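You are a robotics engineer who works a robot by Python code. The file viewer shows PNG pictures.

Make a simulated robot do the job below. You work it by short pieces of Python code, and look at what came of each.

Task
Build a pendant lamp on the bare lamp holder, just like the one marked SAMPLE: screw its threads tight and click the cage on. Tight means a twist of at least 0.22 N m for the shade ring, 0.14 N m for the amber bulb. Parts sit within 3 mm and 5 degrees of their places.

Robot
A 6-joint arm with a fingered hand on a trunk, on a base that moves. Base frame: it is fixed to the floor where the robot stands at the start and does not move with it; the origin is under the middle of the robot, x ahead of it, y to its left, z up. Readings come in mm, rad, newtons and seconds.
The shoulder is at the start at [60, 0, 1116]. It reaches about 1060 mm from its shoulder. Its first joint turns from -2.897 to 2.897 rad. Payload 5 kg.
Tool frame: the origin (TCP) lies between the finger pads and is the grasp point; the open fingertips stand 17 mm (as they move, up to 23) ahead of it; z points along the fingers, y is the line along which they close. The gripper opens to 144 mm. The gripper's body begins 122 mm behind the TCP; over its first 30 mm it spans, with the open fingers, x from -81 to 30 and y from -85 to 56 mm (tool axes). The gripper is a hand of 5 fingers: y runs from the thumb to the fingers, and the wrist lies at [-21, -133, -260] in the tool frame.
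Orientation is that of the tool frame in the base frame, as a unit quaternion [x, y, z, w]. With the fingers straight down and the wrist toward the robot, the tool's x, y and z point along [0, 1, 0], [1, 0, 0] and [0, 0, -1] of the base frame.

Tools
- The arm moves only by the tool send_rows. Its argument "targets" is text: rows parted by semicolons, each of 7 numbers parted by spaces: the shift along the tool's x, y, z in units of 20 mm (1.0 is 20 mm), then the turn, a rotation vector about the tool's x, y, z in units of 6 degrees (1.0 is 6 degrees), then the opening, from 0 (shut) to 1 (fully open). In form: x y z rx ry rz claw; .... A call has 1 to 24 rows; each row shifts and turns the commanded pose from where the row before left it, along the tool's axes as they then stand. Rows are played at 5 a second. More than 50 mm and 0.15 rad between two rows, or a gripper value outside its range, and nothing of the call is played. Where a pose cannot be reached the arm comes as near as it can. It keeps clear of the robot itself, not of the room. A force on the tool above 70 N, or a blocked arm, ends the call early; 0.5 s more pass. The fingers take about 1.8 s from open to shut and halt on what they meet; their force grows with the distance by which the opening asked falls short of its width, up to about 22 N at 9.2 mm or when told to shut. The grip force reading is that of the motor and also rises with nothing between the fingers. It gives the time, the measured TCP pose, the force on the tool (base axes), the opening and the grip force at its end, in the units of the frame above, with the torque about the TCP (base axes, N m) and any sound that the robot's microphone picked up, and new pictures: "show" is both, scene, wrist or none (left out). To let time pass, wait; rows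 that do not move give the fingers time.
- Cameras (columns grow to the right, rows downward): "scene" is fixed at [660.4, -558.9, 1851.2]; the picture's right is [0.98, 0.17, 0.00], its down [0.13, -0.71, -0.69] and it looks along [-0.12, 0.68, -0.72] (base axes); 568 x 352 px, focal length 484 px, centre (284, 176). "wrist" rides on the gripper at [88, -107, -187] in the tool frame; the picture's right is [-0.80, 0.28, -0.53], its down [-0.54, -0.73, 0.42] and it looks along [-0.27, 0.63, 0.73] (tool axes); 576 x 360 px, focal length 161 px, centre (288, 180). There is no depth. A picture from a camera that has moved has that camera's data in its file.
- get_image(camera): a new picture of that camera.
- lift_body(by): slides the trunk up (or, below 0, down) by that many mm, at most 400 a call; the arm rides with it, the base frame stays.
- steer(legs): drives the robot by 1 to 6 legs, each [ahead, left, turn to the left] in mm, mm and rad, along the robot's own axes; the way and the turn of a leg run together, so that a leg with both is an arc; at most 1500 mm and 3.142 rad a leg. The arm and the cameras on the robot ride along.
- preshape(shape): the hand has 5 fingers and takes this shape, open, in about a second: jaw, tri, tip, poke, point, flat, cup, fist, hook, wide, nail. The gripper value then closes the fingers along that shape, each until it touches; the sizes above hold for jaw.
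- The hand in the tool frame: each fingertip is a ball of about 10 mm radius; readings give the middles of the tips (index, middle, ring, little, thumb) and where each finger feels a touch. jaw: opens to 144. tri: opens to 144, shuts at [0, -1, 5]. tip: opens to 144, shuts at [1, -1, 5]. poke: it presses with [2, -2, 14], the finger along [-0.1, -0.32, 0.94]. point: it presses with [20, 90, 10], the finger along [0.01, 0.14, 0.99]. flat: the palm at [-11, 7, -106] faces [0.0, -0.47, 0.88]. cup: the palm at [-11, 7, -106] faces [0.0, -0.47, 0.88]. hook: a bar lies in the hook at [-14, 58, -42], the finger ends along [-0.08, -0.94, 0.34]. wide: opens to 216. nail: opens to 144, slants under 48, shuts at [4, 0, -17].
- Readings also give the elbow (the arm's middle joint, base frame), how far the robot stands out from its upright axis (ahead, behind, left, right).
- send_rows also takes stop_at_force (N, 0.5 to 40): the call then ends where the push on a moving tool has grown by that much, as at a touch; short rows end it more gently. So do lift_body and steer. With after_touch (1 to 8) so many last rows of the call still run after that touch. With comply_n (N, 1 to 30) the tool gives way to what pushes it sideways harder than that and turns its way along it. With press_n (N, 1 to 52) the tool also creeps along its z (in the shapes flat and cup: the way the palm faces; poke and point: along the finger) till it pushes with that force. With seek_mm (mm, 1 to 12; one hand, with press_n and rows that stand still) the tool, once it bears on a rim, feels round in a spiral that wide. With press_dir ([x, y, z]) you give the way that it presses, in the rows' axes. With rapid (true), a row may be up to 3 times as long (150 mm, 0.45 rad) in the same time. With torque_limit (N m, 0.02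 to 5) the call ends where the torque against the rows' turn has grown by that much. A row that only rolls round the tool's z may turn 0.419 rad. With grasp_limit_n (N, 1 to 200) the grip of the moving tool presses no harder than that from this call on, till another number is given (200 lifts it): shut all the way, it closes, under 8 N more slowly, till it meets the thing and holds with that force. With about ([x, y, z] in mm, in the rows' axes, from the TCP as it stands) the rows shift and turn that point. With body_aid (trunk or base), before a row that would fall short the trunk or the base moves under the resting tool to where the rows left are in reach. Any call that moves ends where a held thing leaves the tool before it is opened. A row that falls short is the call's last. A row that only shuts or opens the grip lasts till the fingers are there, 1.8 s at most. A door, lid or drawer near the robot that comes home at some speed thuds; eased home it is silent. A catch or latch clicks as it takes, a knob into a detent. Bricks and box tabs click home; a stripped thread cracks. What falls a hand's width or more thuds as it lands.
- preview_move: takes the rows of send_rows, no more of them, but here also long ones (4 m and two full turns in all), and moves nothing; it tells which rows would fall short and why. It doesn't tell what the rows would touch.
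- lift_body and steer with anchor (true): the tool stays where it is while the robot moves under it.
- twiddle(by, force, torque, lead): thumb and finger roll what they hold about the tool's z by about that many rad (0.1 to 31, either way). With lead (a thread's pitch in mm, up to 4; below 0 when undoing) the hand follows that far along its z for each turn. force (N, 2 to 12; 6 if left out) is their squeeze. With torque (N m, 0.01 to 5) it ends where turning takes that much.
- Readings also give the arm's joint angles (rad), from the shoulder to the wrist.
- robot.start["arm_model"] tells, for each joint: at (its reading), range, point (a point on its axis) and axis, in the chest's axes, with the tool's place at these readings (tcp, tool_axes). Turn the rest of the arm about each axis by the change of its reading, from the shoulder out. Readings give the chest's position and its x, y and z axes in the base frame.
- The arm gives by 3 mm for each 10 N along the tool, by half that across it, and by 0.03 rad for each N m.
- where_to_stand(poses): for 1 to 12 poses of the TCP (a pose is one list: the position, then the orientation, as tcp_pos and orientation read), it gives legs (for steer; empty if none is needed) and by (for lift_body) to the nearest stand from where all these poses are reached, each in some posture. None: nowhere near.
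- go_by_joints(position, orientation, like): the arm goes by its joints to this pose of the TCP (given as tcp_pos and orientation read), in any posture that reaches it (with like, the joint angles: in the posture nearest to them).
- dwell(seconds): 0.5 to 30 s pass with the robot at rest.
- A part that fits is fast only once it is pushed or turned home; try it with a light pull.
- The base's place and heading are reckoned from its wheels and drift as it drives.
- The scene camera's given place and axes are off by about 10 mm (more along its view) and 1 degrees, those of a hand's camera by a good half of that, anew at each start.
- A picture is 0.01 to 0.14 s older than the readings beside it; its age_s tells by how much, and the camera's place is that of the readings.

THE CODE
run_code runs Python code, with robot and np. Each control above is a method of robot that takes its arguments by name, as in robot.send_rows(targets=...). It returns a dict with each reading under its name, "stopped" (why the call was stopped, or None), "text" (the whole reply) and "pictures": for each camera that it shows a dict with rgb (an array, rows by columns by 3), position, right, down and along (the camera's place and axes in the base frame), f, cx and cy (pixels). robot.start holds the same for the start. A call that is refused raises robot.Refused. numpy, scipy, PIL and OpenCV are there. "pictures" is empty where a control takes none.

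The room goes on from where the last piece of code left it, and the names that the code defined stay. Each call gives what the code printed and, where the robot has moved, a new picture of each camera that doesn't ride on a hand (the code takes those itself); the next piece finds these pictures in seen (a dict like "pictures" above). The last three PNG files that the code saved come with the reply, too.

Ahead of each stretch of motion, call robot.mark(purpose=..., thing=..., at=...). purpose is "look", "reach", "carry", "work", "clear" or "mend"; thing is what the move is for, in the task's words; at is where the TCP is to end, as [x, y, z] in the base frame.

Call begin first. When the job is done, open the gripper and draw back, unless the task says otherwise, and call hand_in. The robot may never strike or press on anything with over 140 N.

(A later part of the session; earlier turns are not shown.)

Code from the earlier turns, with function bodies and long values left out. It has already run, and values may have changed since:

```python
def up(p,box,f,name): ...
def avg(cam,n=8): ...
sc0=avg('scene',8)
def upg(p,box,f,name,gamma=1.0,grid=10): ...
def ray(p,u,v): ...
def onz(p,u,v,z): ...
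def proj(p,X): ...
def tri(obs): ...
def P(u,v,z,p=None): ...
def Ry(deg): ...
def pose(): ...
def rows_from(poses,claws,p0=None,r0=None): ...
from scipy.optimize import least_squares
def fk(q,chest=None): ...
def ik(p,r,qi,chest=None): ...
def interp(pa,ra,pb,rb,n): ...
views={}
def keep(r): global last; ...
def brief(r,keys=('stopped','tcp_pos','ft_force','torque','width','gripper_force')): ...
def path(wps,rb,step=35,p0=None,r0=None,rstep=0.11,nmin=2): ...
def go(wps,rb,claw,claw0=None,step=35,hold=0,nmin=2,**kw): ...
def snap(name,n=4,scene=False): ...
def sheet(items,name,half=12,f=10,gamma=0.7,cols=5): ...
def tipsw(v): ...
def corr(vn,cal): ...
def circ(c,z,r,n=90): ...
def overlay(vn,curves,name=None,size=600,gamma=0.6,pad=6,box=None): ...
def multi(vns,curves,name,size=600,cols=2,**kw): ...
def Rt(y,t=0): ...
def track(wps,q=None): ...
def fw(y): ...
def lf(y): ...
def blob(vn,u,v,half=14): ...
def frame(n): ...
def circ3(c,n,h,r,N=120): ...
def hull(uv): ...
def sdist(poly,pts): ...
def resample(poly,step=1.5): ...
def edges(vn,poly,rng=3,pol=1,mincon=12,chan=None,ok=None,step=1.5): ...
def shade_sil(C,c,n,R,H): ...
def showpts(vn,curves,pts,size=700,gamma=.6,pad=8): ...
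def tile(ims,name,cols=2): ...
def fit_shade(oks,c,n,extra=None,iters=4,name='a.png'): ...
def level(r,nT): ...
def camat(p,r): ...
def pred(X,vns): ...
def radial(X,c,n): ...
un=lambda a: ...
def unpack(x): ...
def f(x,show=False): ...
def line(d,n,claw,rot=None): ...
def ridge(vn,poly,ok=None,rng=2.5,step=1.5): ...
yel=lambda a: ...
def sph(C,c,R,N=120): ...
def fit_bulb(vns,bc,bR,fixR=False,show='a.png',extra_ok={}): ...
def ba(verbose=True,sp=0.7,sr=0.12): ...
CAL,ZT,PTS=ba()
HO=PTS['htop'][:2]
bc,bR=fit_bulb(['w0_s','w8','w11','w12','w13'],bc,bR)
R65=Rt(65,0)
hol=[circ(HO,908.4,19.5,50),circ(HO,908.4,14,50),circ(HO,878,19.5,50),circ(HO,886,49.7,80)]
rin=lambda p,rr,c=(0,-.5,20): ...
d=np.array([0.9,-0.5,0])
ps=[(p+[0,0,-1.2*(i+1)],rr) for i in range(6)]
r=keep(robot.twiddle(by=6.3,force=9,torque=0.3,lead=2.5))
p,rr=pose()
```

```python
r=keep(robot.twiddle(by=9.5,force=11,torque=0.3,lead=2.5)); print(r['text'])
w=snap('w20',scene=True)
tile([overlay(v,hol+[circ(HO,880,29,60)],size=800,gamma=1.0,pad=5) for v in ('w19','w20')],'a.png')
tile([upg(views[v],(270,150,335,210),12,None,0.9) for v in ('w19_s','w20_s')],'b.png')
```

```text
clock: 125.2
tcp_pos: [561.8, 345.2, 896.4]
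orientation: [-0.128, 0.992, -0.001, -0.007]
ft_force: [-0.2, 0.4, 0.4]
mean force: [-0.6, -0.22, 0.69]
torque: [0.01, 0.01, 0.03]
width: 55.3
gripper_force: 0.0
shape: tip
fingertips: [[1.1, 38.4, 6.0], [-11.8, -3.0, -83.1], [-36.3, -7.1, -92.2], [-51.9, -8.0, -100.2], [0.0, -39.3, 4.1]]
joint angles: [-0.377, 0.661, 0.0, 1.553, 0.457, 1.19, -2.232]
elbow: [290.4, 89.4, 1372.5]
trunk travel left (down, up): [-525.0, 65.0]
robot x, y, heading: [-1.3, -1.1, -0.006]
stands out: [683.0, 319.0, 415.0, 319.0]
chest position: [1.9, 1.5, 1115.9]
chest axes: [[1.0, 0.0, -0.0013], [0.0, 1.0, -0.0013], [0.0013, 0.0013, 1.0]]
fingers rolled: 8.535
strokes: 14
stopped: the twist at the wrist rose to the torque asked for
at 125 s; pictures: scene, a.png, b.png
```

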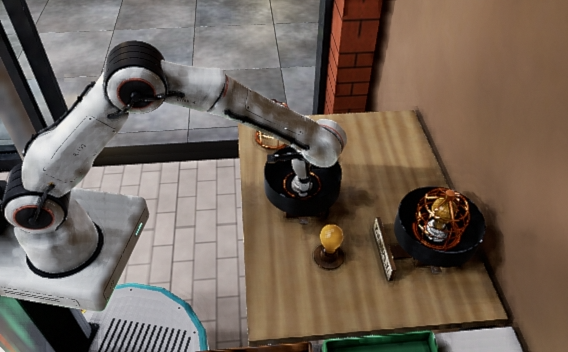

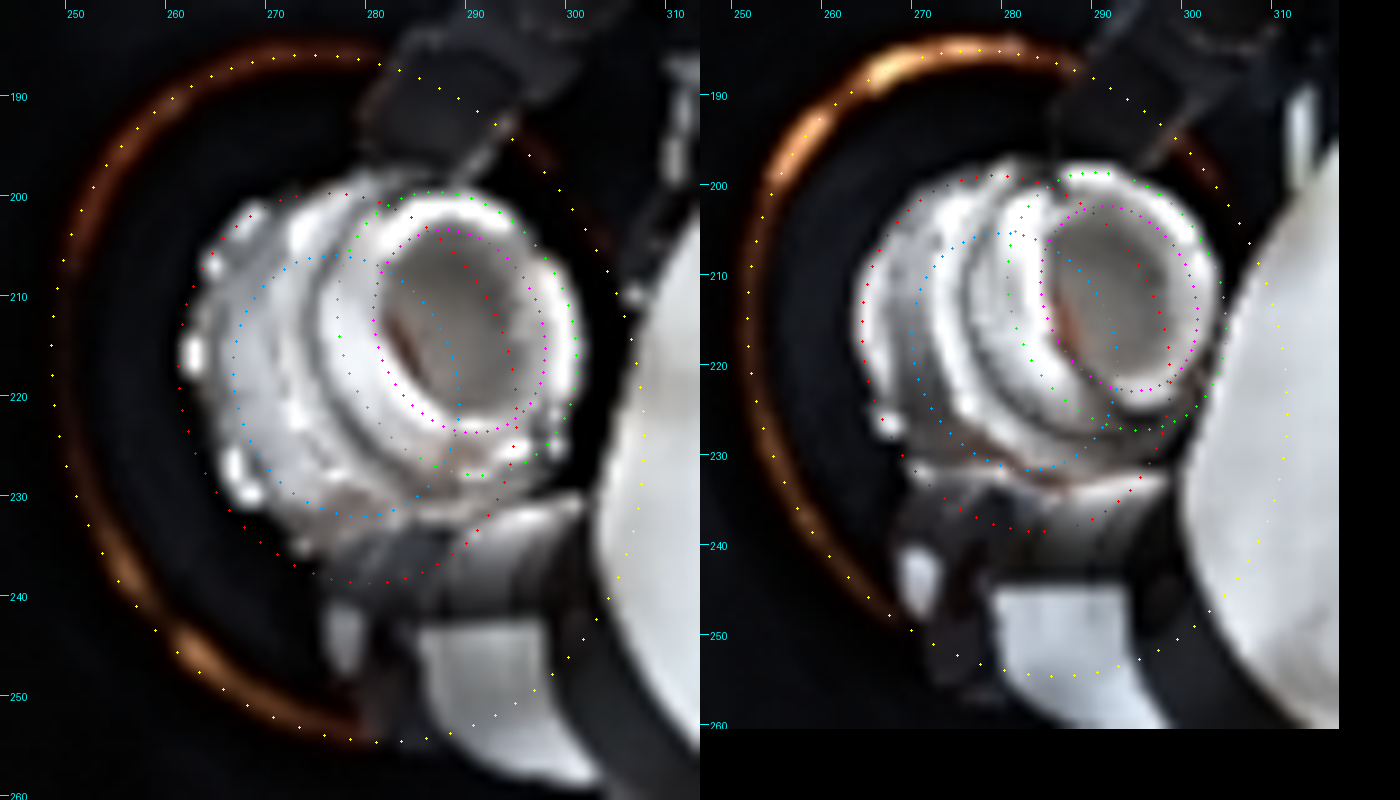

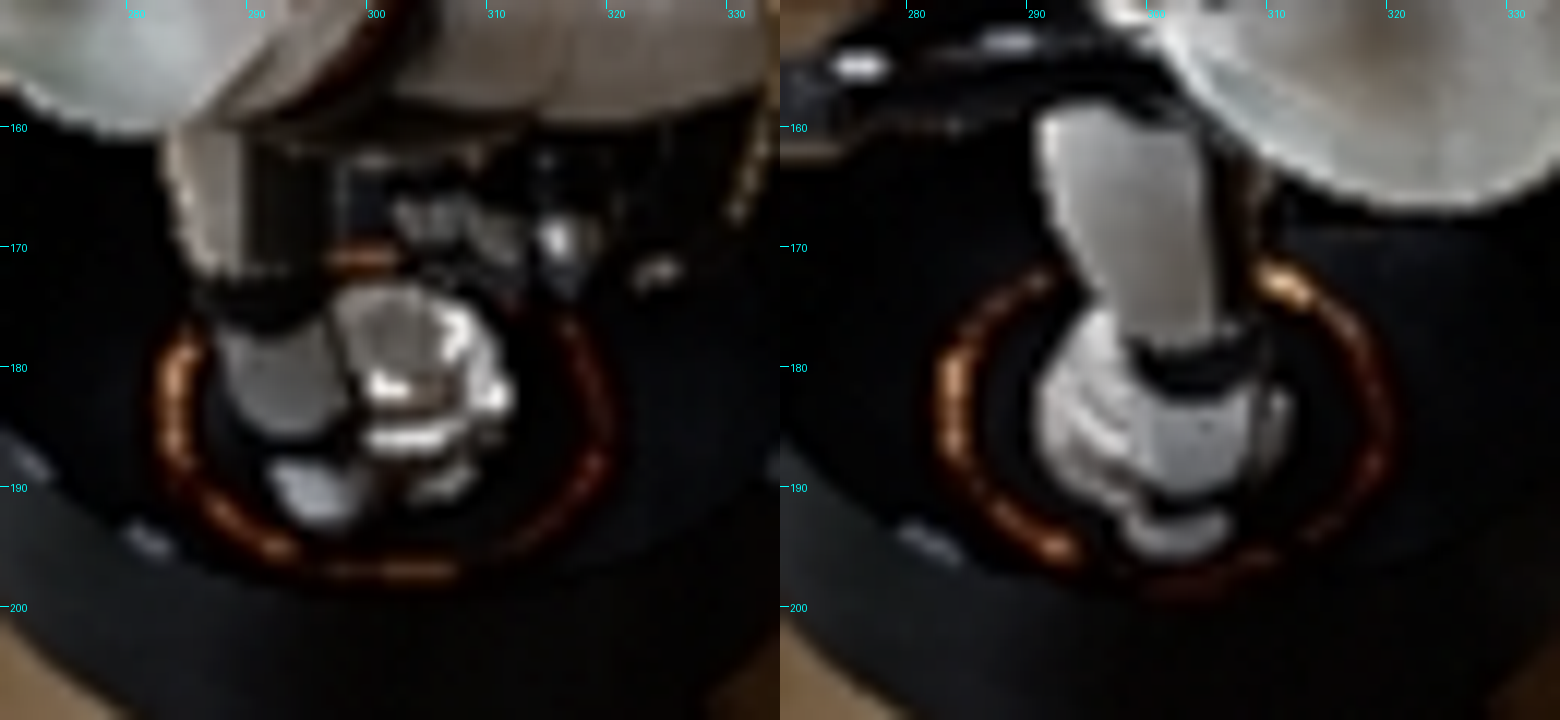

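```python
p,rr=pose()
robot.mark(purpose='clear',thing='shade ring',at=list((p+[0,0,50]).round(1)))
r=keep(robot.send_rows(targets=rows_from([(p+[0,0,z],rr) for z in (4,16,34,52)],[0.42,0.44,0.46,0.48]))); brief(r)
robot.mark(purpose='reach',thing='amber bulb',at=[661,181,894])
g=bc[:2]+0.7*fw(65)
r=go([(575,325,985),(640,215,985),(*g,950)],R65,0.62,claw0=0.48,step=26); print(r['fingertips'])
w=snap('w21',scene=True)
bc,bR=fit_bulb(['w0_s','w8','w11','w12','w13','w21'],bc,bR,extra_ok={'w21':lambda u,v:u<296})
upg(w,(100,20,420,300),4,'b.png',0.8,grid=20)
tile([upg(views['w21_s'],(270,150,335,210),12,None,0.9),upg(sc0,(405,195,470,255),12,None,0.9)],'c.png')
```

```text
{'stopped': None, 'tcp_pos': [560.0, 344.1, 946.2], 'ft_force': [-0.9, -0.2, 0.3], 'torque': [0.01, 0.0, 0.04], 'width': 67.8, 'gripper_force': 0.1} rpy [  0.81   0.01 104.7 ]
{'stopped': None, 'tcp_pos': [659.9, 181.8, 951.2], 'ft_force': [0.1, -0.9, 0.4], 'torque': [-0.01, -0.03, 0.0], 'width': 89.2, 'gripper_force': 0.0} rpy [ 0.36 -0.04 65.18]
[[-0.1, 55.3, 5.4], [-11.8, -5.1, -67.3], [-36.5, -10.4, -79.2], [-51.4, -12.0, -87.9], [-0.4, -55.7, 3.4]]
bulb [661.2 181.  889.1] 28.1 0.64
at 129 s; pictures: scene, a.png, b.png, c.png
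```

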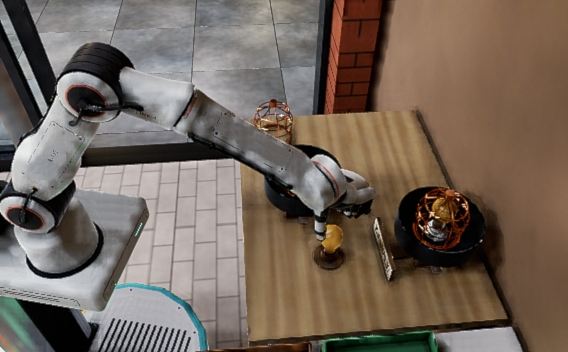

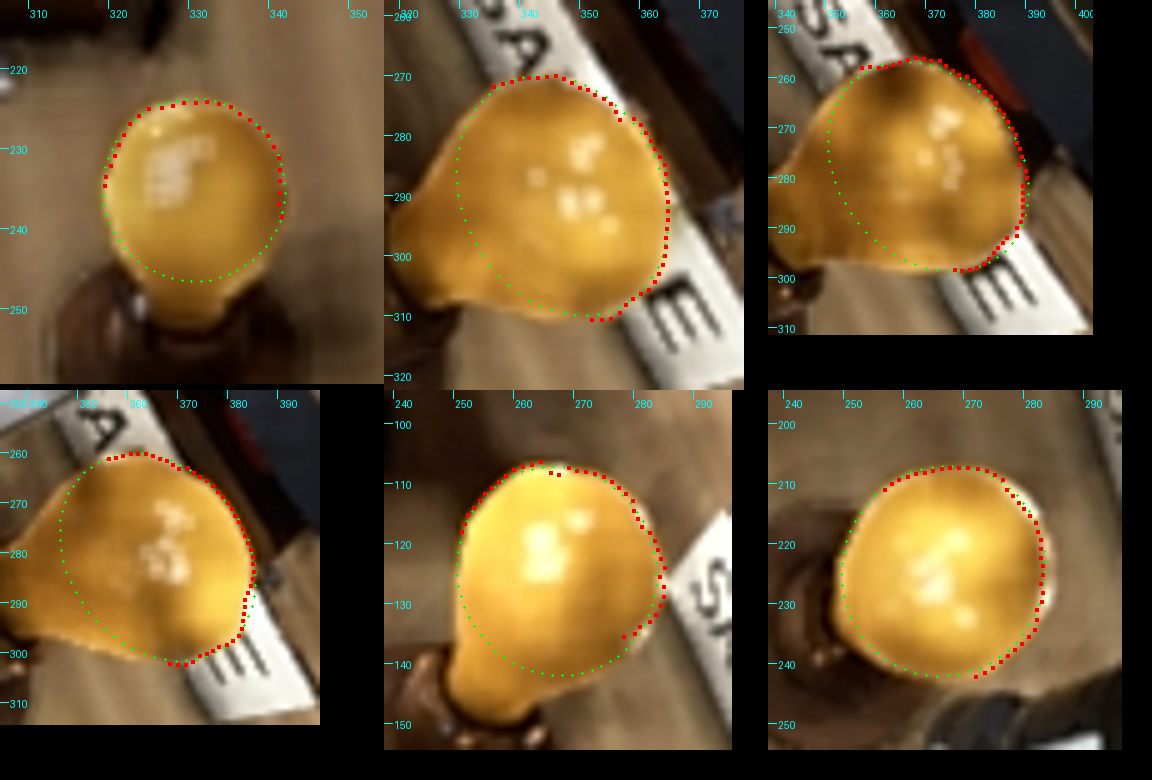

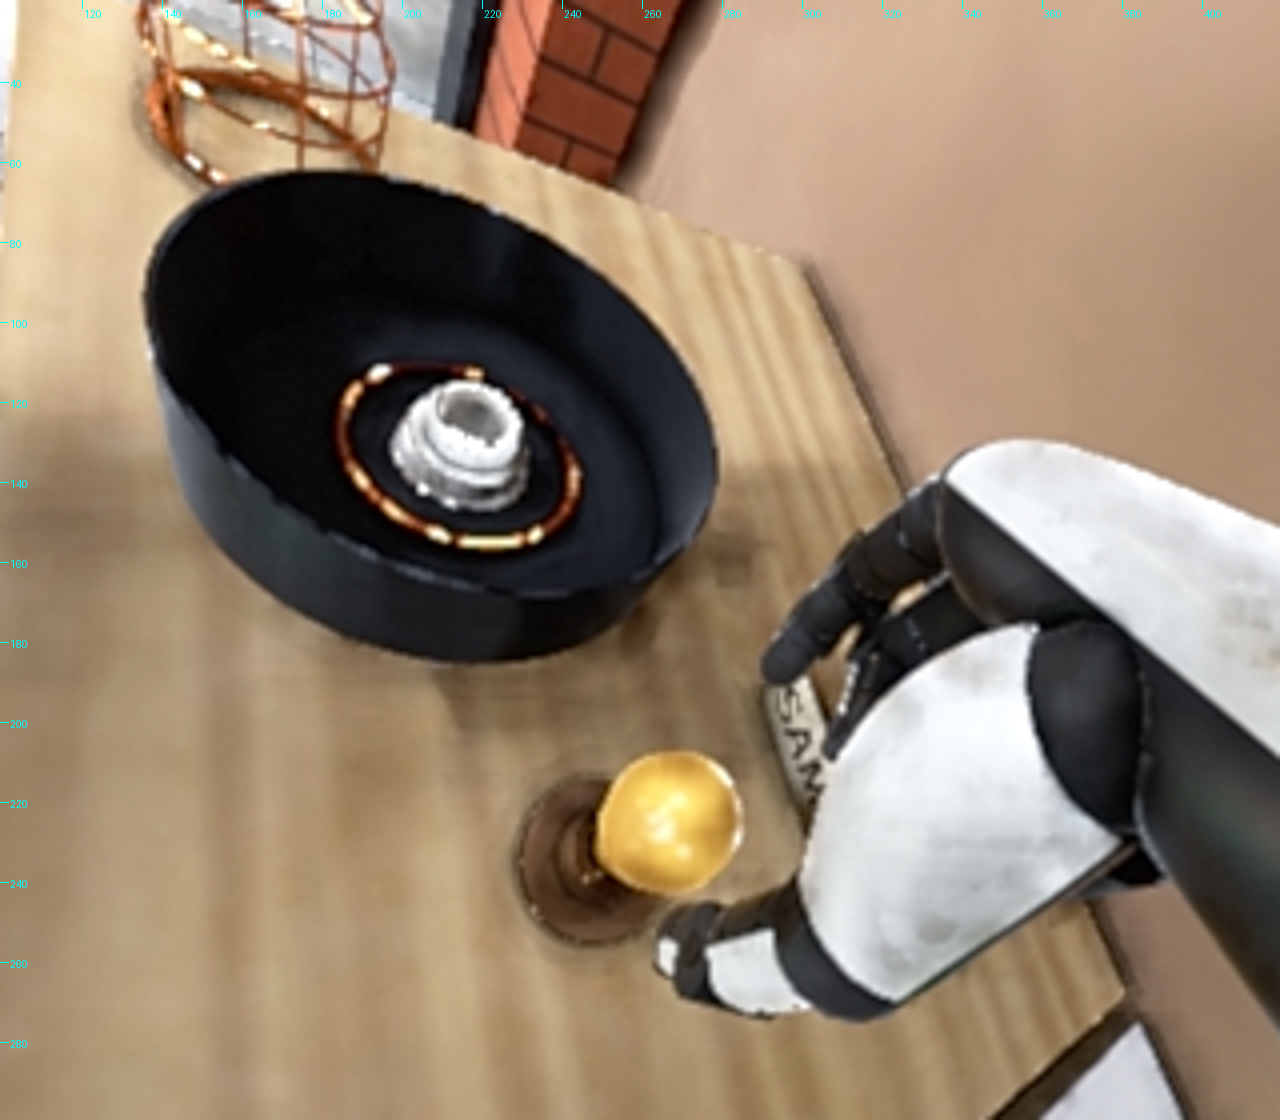

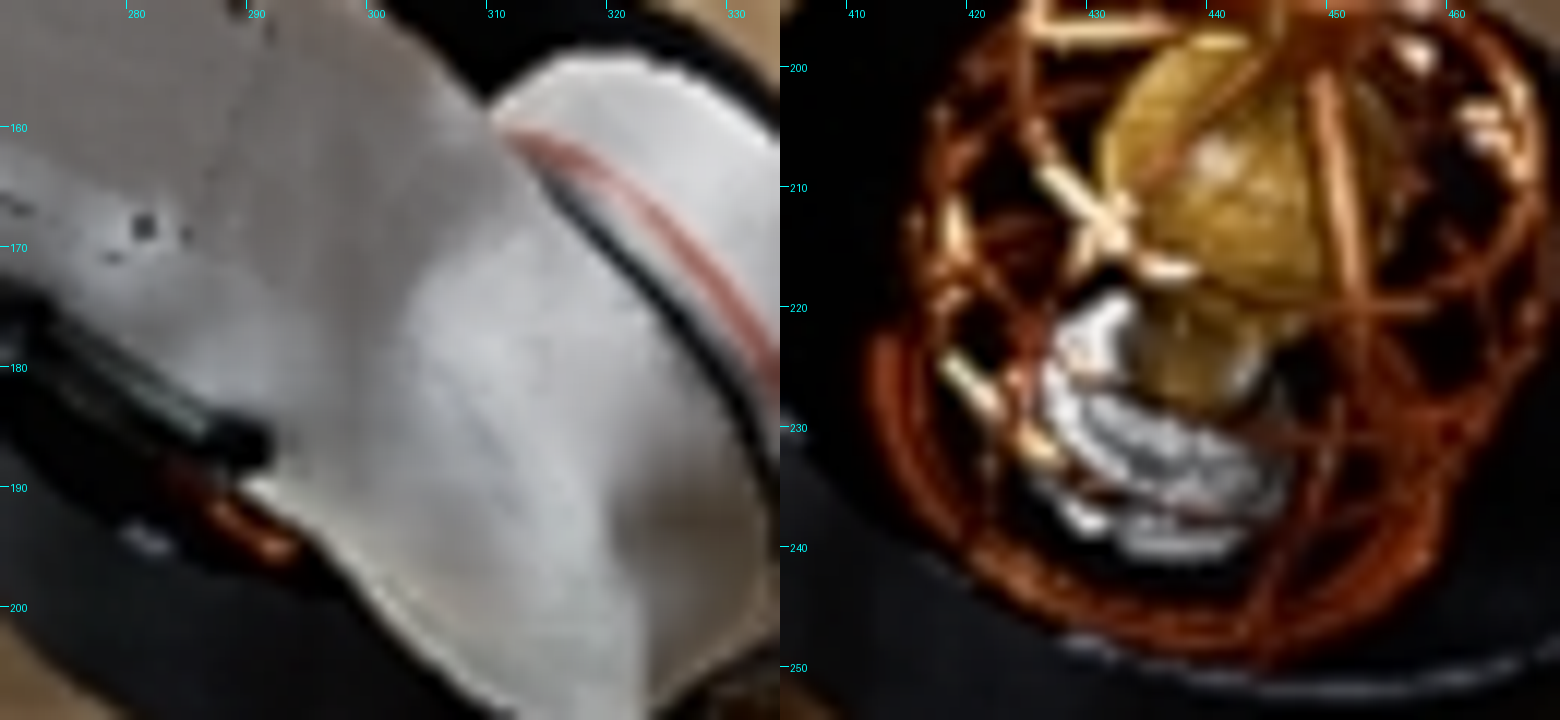

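```python
def fit_bulb2(spec,bc,bR,fixR=False,show='a.png',lim=0.2):
    for it in range(4):
        E={}
        for vn,eo in spec.items():
            C=corr(vn,CAL);c2=proj(C,bc);dn=proj(C,bc-[0,0,20])-c2;dn/=np.linalg.norm(dn)
            eo=eo or (lambda u,v:True)
            ok=lambda u,v:((np.array([u,v])+.5-c2)@dn)/np.linalg.norm(np.array([u,v])+.5-c2)<lim and eo(u,v)
            E[vn]=edges(vn,hull(proj(C,sph(C,bc,bR))),rng=4 if it<2 else 2,pol=-1,chan=lambda a:a[...,0],ok=ok,mincon=12)
        f=lambda x:np.concatenate([sdist(hull(proj(corr(vn,CAL),sph(corr(vn,CAL),x[:3],bR if fixR else x[3]))),e) for vn,e in E.items()])
        s=least_squares(f,[*bc,bR],loss='soft_l1',f_scale=.3);bc=s.x[:3];bR=bR if fixR else s.x[3]
    print('bulb',bc.round(1),round(bR,1),np.std(s.fun).round(2))
    tile([showpts(vn,[sph(corr(vn,CAL),bc,bR,60)],e,400,gamma=1,pad=12) for vn,e in E.items()],show,cols=3)
    return bc,bR
bc,bR=fit_bulb2({'w0_s':None,'w8':lambda u,v:v>292 or u<335,'w12':lambda u,v:u<356 or (u>372 and v<280) or v>300,'w13':lambda u,v:not(u>282 and 120<v<134),'w21':None},bc,29,lim=0.35)
cur=[circ(bc,800,40,60),circ(bc,806,40,60),circ(bc,830,20,40),circ(bc,830,14,40)]
multi(['w21','w13','w12','w0_s'],cur,'b.png',size=600,gamma=0.6)
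```

```text
bulb [663.  180.9 887.8] 29.3 0.43
at 129 s; pictures: a.png, b.png
```

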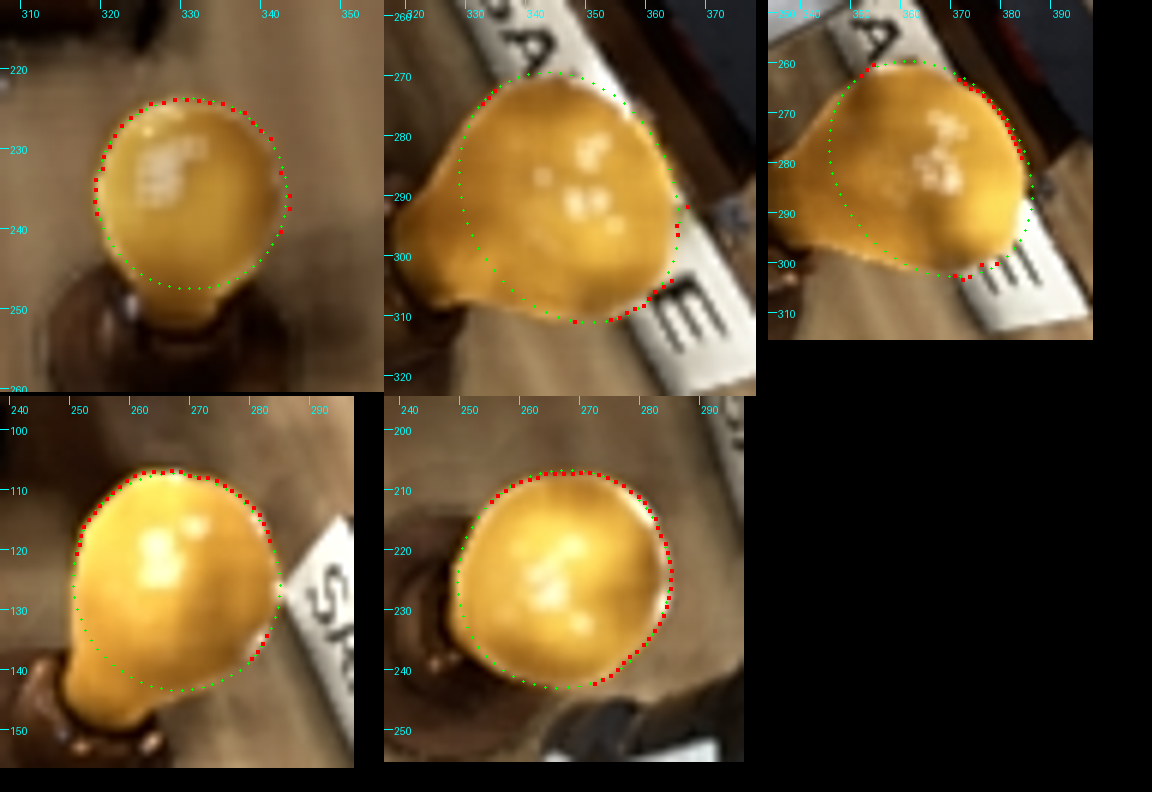

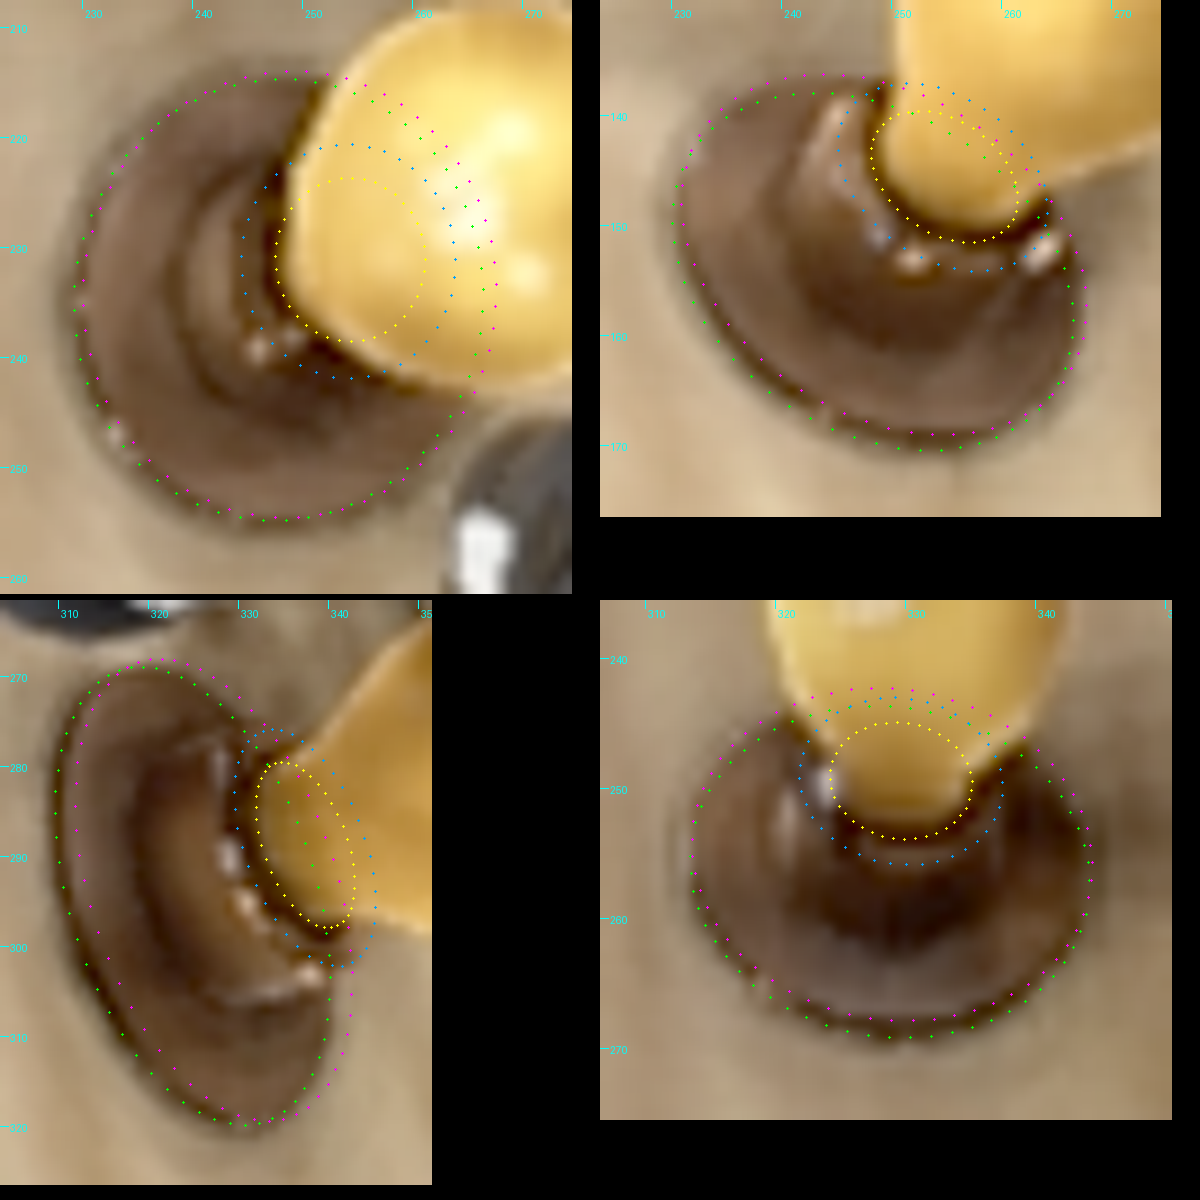

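```python
bc=np.array([662.7,180.9,888.0])
g=bc[:2]+0.5*fw(65)
robot.mark(purpose='reach',thing='amber bulb',at=[*g.round(1),893])
r=go([(*g,893)],R65,0.55,claw0=0.62,step=14,hold=1); print(r['fingertips'])
w=snap('w22')
p,rr=pose()
b2,_=fit_bulb2({'w22':lambda u,v:u<300 and v<232 and not(286<u<299 and v<200),'w0_s':None,'w21':None,'w13':lambda u,v:not(u>282 and 120<v<134)},bc,29.3,fixR=True,lim=0.6)
print('in tool',rr.inv().apply(b2-p).round(1))
```

```text
{'stopped': None, 'tcp_pos': [667.3, 181.0, 895.0], 'ft_force': [-0.8, -0.1, -0.1], 'torque': [0.02, -0.03, 0.01], 'width': 79.4, 'gripper_force': 0.1} rpy [-0.25  0.06 65.04]
[[-0.2, 50.5, 6.1], [-12.0, -4.7, -65.8], [-35.0, -9.9, -78.9], [-51.4, -12.0, -87.9], [-0.3, -51.6, 3.2]]
bulb [662.8 180.7 888.4] 29.3 0.33
in tool [ 4.  -2.2  6.5]
at 131 s; pictures: scene, a.png
```

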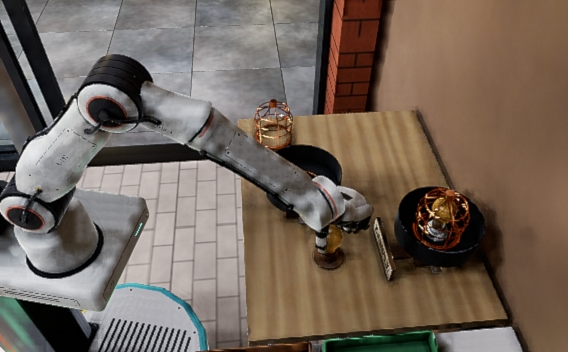

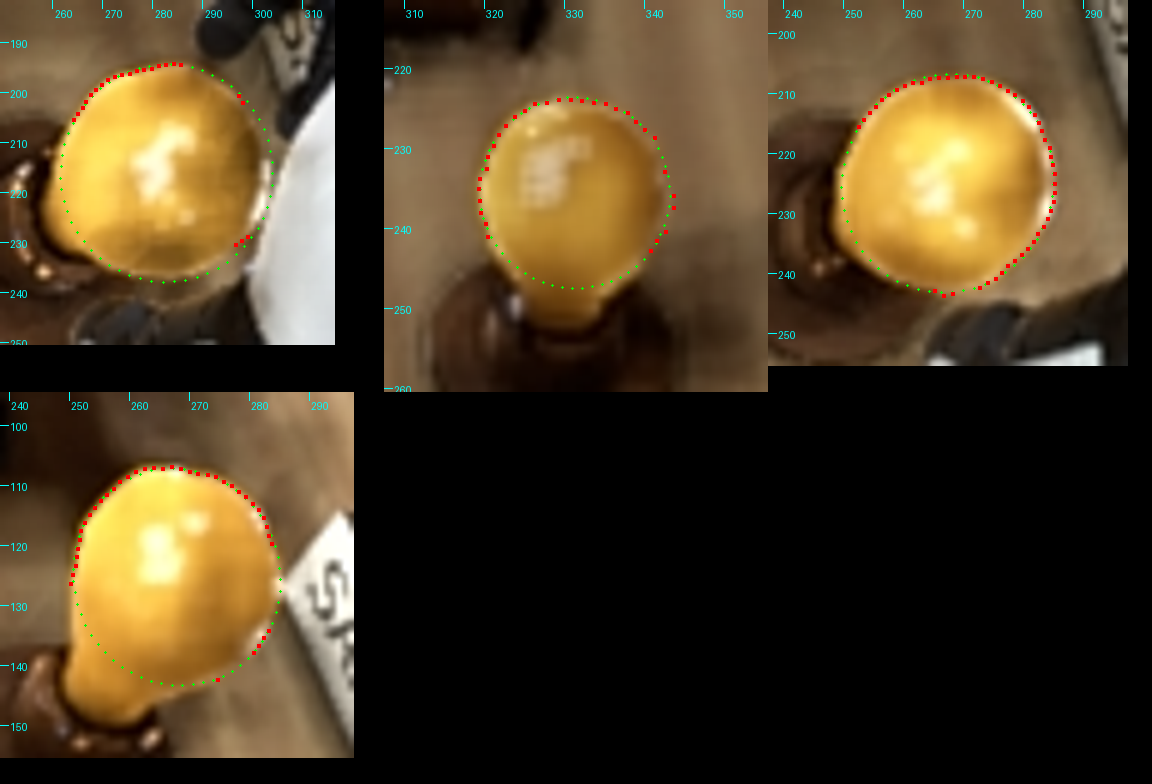

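```python
bc=b2
r=keep(robot.send_rows(targets='0.11 -0.045 0.045 0 0 0 0.51; 0.11 -0.045 0.045 0 0 0 0.48')); brief(r)
p,rr=pose(); print('in tool',rr.inv().apply(bc-p).round(1),r['fingertips'])
```

```text
{'stopped': None, 'tcp_pos': [661.4, 183.7, 891.9], 'ft_force': [-0.7, -0.1, -0.2], 'torque': [0.01, 0.01, -0.01], 'width': 67.9, 'gripper_force': 0.0} rpy [-0.47  0.01 65.29]
in tool [-2.5 -2.2  3.5] [[0.1, 43.4, 5.6], [-12.0, -5.7, -67.3], [-35.7, -9.5, -79.2], [-51.4, -12.0, -87.9], [-0.2, -45.3, 4.3]]
at 132 s; pictures: scene
```

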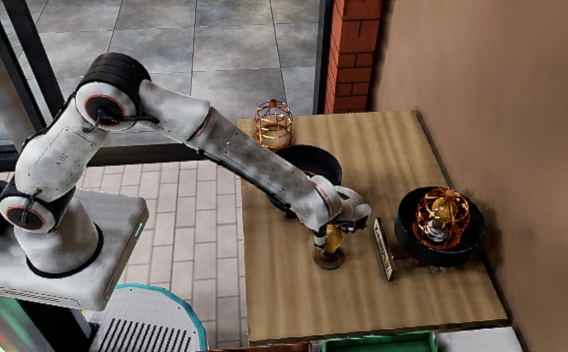

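```python
w=snap('w23',6)
def bulb_in_tool(vn,bc0,ok,zs=1.0,R=29.3,show=None,lim=.6):
    C=corr(vn,CAL);p,rr=views[vn]['tcp'];b=np.array(bc0,float)
    for it in range(3):
        c2=proj(C,b);dn=proj(C,b-[0,0,20])-c2;dn/=np.linalg.norm(dn)
        okk=lambda u,v:((np.array([u,v])+.5-c2)@dn)/np.linalg.norm(np.array([u,v])+.5-c2)<lim and ok(u,v)
        e=edges(vn,hull(proj(C,sph(C,b,R))),rng=3 if it==0 else 2,pol=-1,chan=lambda a:a[...,0],ok=okk,mincon=10,step=1)
        s=least_squares(lambda x:np.r_[sdist(hull(proj(C,sph(C,x,R))),e)/.5*np.sqrt(20/len(e)),(x[2]-bc0[2])/zs],b,loss='soft_l1');b=s.x
    print(vn,'bulb',b.round(1),'in tool',rr.inv().apply(b-p).round(1))
    return b,showpts(vn,[sph(C,b,R,60)],e,650,gamma=1,pad=14)
okb=lambda u,v:not(u>296 and v>222) and v<232
_,i1=bulb_in_tool('w22',bc,okb);_,i2=bulb_in_tool('w23',bc,okb)
tile([i1,i2],'a.png')
```

```text
w22 bulb [662.2 180.6 888.1] in tool [ 4.5 -2.5  6.8]
w23 bulb [663.1 181.7 887.7] in tool [-2.4 -1.1  4.3]
at 132 s; pictures: a.png
```

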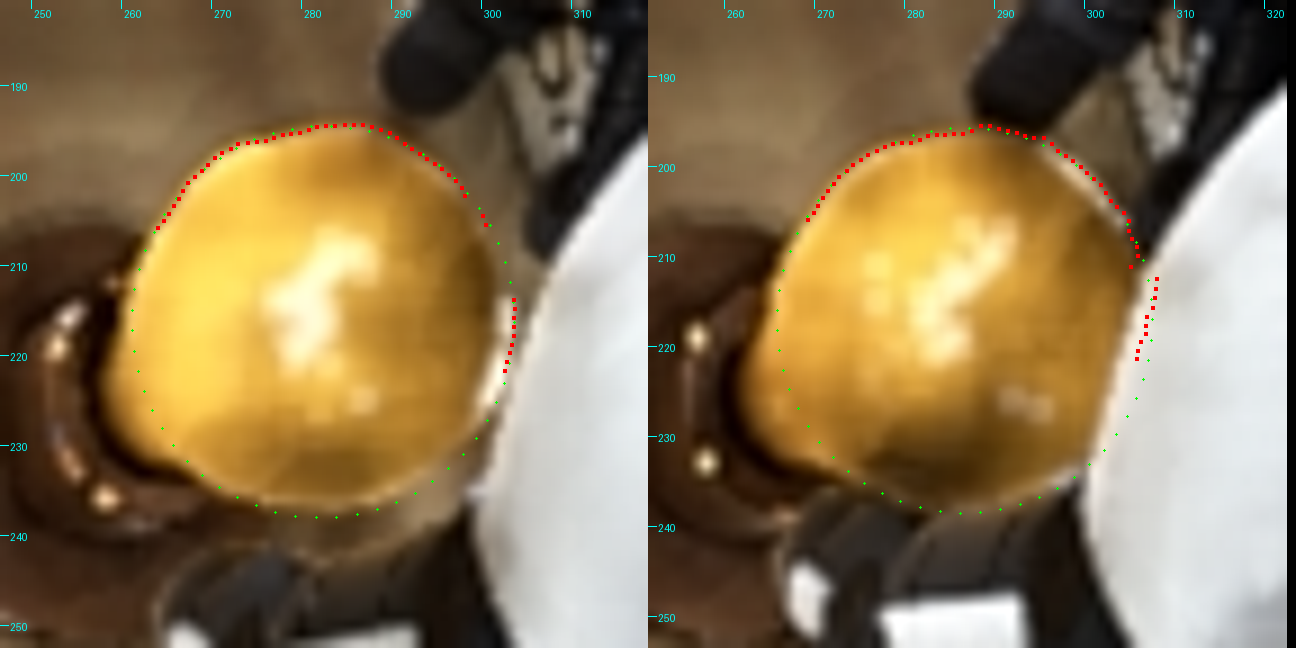

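```python
r=keep(robot.send_rows(targets='-0.09 -0.01 -0.02 0 0 0 0.455')); brief(r)
p,rr=pose(); e=rr.inv().apply(bc-p); print('in tool',e.round(1))
if abs(e[0])<1.6:
    r=keep(robot.send_rows(targets='0 0 0 0 0 0 0; 0 0 0 0 0 0 0',grasp_limit_n=10)); print(r['text'])
    w=snap('w24'); _,i1=bulb_in_tool('w24',bc,lambda u,v:v<210); i1.save('a.png')
```

```text
{'stopped': None, 'tcp_pos': [662.5, 181.6, 891.6], 'ft_force': [0.2, 0.7, -0.4], 'torque': [0.0, -0.02, -0.01], 'width': 65.3, 'gripper_force': 0.0} rpy [-0.36  0.04 65.04]
in tool [-0.6 -0.7  3.2]
clock: 133.9
tcp_pos: [662.4, 181.7, 891.6]
orientation: [0.216, 0.976, -0.001, 0.003]
ft_force: [-0.5, 0.0, 0.6]
mean force: [-0.12, 0.03, 0.17]
torque: [0.0, -0.02, 0.0]
width: 52.6
gripper_force: 9.7
shape: tip
fingertips: [[0.0, 36.2, 4.7], [-12.8, -5.7, -78.2], [-35.6, -8.7, -88.0], [-52.0, -9.0, -96.7], [-0.2, -37.1, 4.1]]
touch: [[-1.0, 29.2, 4.0], -, -, -, [0.1, -28.1, 2.8]]
joint angles: [-0.093, 0.585, 0.0, 1.693, 0.682, 0.838, -1.922]
elbow: [286.7, 20.8, 1390.0]
joints allow a turn about the tool's z of: [0.698, -1.222]
trunk travel left (down, up): [-525.0, 65.0]
robot x, y, heading: [-1.3, -1.1, -0.006]
stands out: [756.0, 319.0, 319.0, 319.0]
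chest position: [2.1, 0.9, 1115.8]
chest axes: [[1.0, 0.0, -0.0014], [0.0, 1.0, -0.0007], [0.0014, 0.0007, 1.0]]
w24 bulb [663.1 182.2 888.2] in tool [-0.4  0.8  3.4]
at 134 s; pictures: scene, a.png
```

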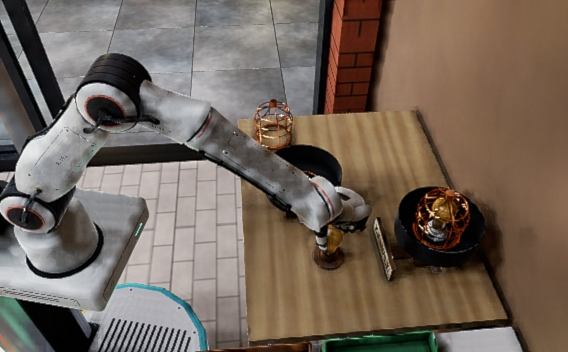

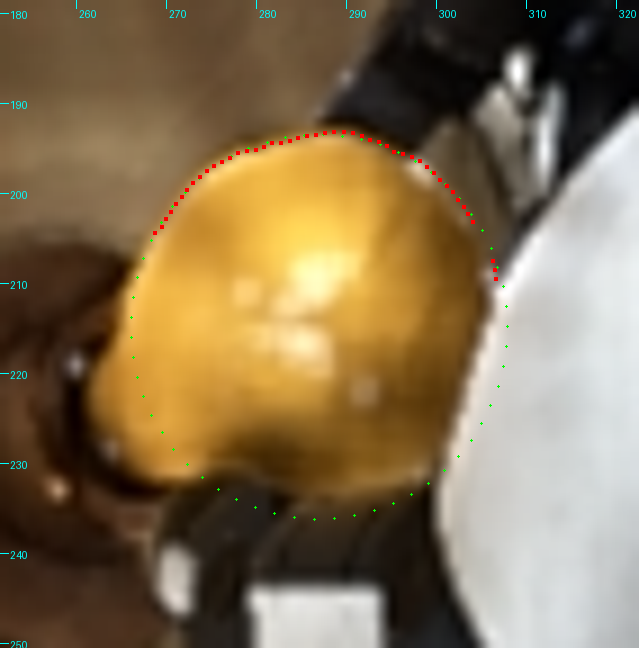

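```python
robot.mark(purpose='carry',thing='amber bulb',at=[*HO.round(1),975])
p,rr=pose()
r=go([p+[0,0,55]],rr,0,step=10,hold=2); print(r['text'])
w=snap('w25',scene=True)
tile([upg(w,(235,180,325,260),10,None,0.9),upg(views['w25_s'],(295,195,375,275),10,None,0.8)],'a.png')
```

```text
{'stopped': None, 'tcp_pos': [662.1, 181.1, 945.7], 'ft_force': [0.7, 0.0, -0.2], 'torque': [-0.01, 0.01, -0.02], 'width': 52.6, 'gripper_force': 9.8} rpy [-0.36  0.04 65.04]
clock: 136.1
tcp_pos: [662.1, 181.1, 945.7]
orientation: [0.216, 0.976, -0.001, 0.003]
ft_force: [0.7, 0.0, -0.2]
mean force: [-0.45, 0.11, -0.49]
torque: [-0.01, 0.01, -0.02]
width: 52.6
gripper_force: 9.8
shape: tip
fingertips: [[0.0, 36.2, 4.7], [-12.3, -3.4, -81.7], [-35.3, -6.8, -93.4], [-52.0, -8.3, -99.8], [-0.2, -37.1, 4.1]]
touch: [[-2.3, 29.5, 4.3], -, -, -, [0.1, -29.8, 3.8]]
joint angles: [-0.093, 0.504, 0.0, 1.665, 0.572, 0.922, -1.829]
elbow: [266.2, 19.5, 1405.9]
joints allow a turn about the tool's z of: [0.524, -1.222]
trunk travel left (down, up): [-525.0, 65.0]
robot x, y, heading: [-1.3, -1.1, -0.006]
stands out: [757.0, 319.0, 319.0, 319.0]
chest position: [2.0, 0.9, 1115.9]
chest axes: [[1.0, 0.0, -0.0014], [0.0, 1.0, -0.0007], [0.0014, 0.0007, 1.0]]
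at 136 s; pictures: scene, a.png
```

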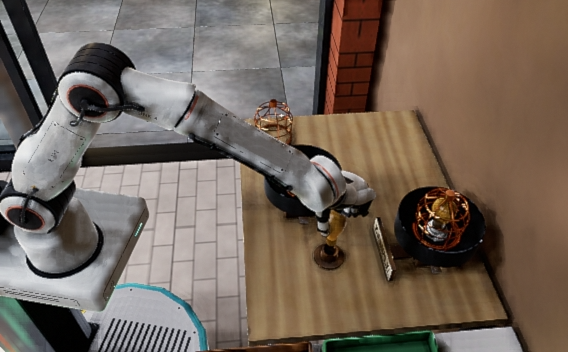

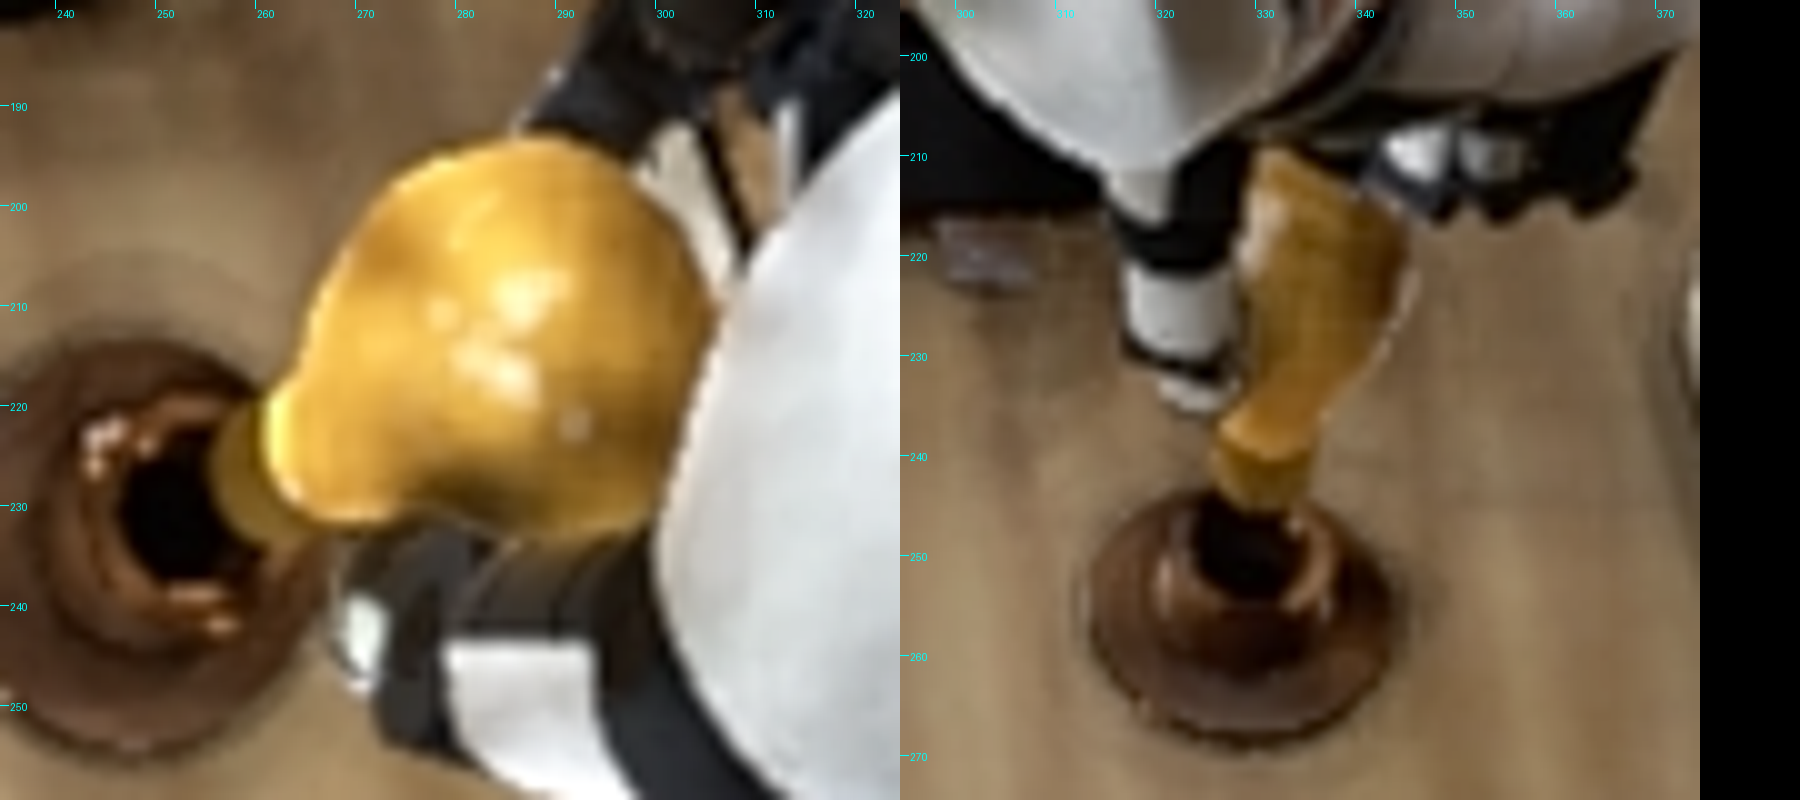

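```python
p,rr=pose()
HO2=np.array([562.5,346.8])
r=go([(655,195,1020),(615,262,1058),(570,335,1040),(*HO2,1004)],R65,0,step=24,hold=2); print(r['text'])
w=snap('w26',6,scene=True)
p,rr=pose()
def bulbcur(p,rr,b=(-.4,.3,3.4),tip=(0,-.5,85)):
    b=np.array(b);tip=np.array(tip);n=rr.apply((b-tip)/np.linalg.norm(b-tip));t=p+rr.apply(tip)
    return [circ3(t,n,3,13,40),circ3(t,n,26,13.5,40)]
hol=[circ(HO,908.4,19,50),circ(HO,908.4,14,50),circ(HO,895.5,24,50),circ(HO,886,49.7,80)]
tile([overlay('w26',hol+bulbcur(p,rr),size=900,gamma=.9,pad=5),overlay('w26_s',hol+bulbcur(p,rr),size=900,gamma=.9,pad=10)],'a.png')
tile([overlay(v,bulbcur(*views['w25']['tcp']),size=700,gamma=.9,pad=10) for v in ('w25','w25_s')],'b.png')
```

```text
{'stopped': None, 'tcp_pos': [564.4, 345.7, 1004.8], 'ft_force': [-0.1, -1.2, -0.5], 'torque': [0.0, -0.02, -0.01], 'width': 52.4, 'gripper_force': 10.1} rpy [ 0.07 -0.34 65.04]
clock: 139.8
tcp_pos: [564.4, 345.7, 1004.8]
orientation: [0.216, 0.976, 0.003, 0.0]
ft_force: [-0.1, -1.2, -0.5]
mean force: [-0.15, 0.09, -0.74]
torque: [0.0, -0.02, -0.01]
width: 52.4
gripper_force: 10.1
shape: tip
fingertips: [[0.0, 36.2, 4.7], [-12.3, -3.4, -81.7], [-35.3, -6.8, -93.4], [-52.0, -8.3, -99.8], [-0.2, -37.1, 4.1]]
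touch: [[-2.0, 29.0, 3.4], -, -, -, [-0.1, -27.7, 2.1]]
joint angles: [-0.433, 0.297, 0.0, 1.813, 0.532, 0.737, -1.401]
elbow: [186.8, 59.7, 1442.6]
joints allow a turn about the tool's z of: [0.349, -1.396]
trunk travel left (down, up): [-525.0, 65.0]
robot x, y, heading: [-1.3, -1.1, -0.006]
stands out: [658.0, 319.0, 418.0, 319.0]
chest position: [1.6, 1.4, 1115.9]
chest axes: [[1.0, 0.0, -0.0009], [0.0, 1.0, -0.0012], [0.0009, 0.0012, 1.0]]
at 140 s; pictures: scene, a.png, b.png
```

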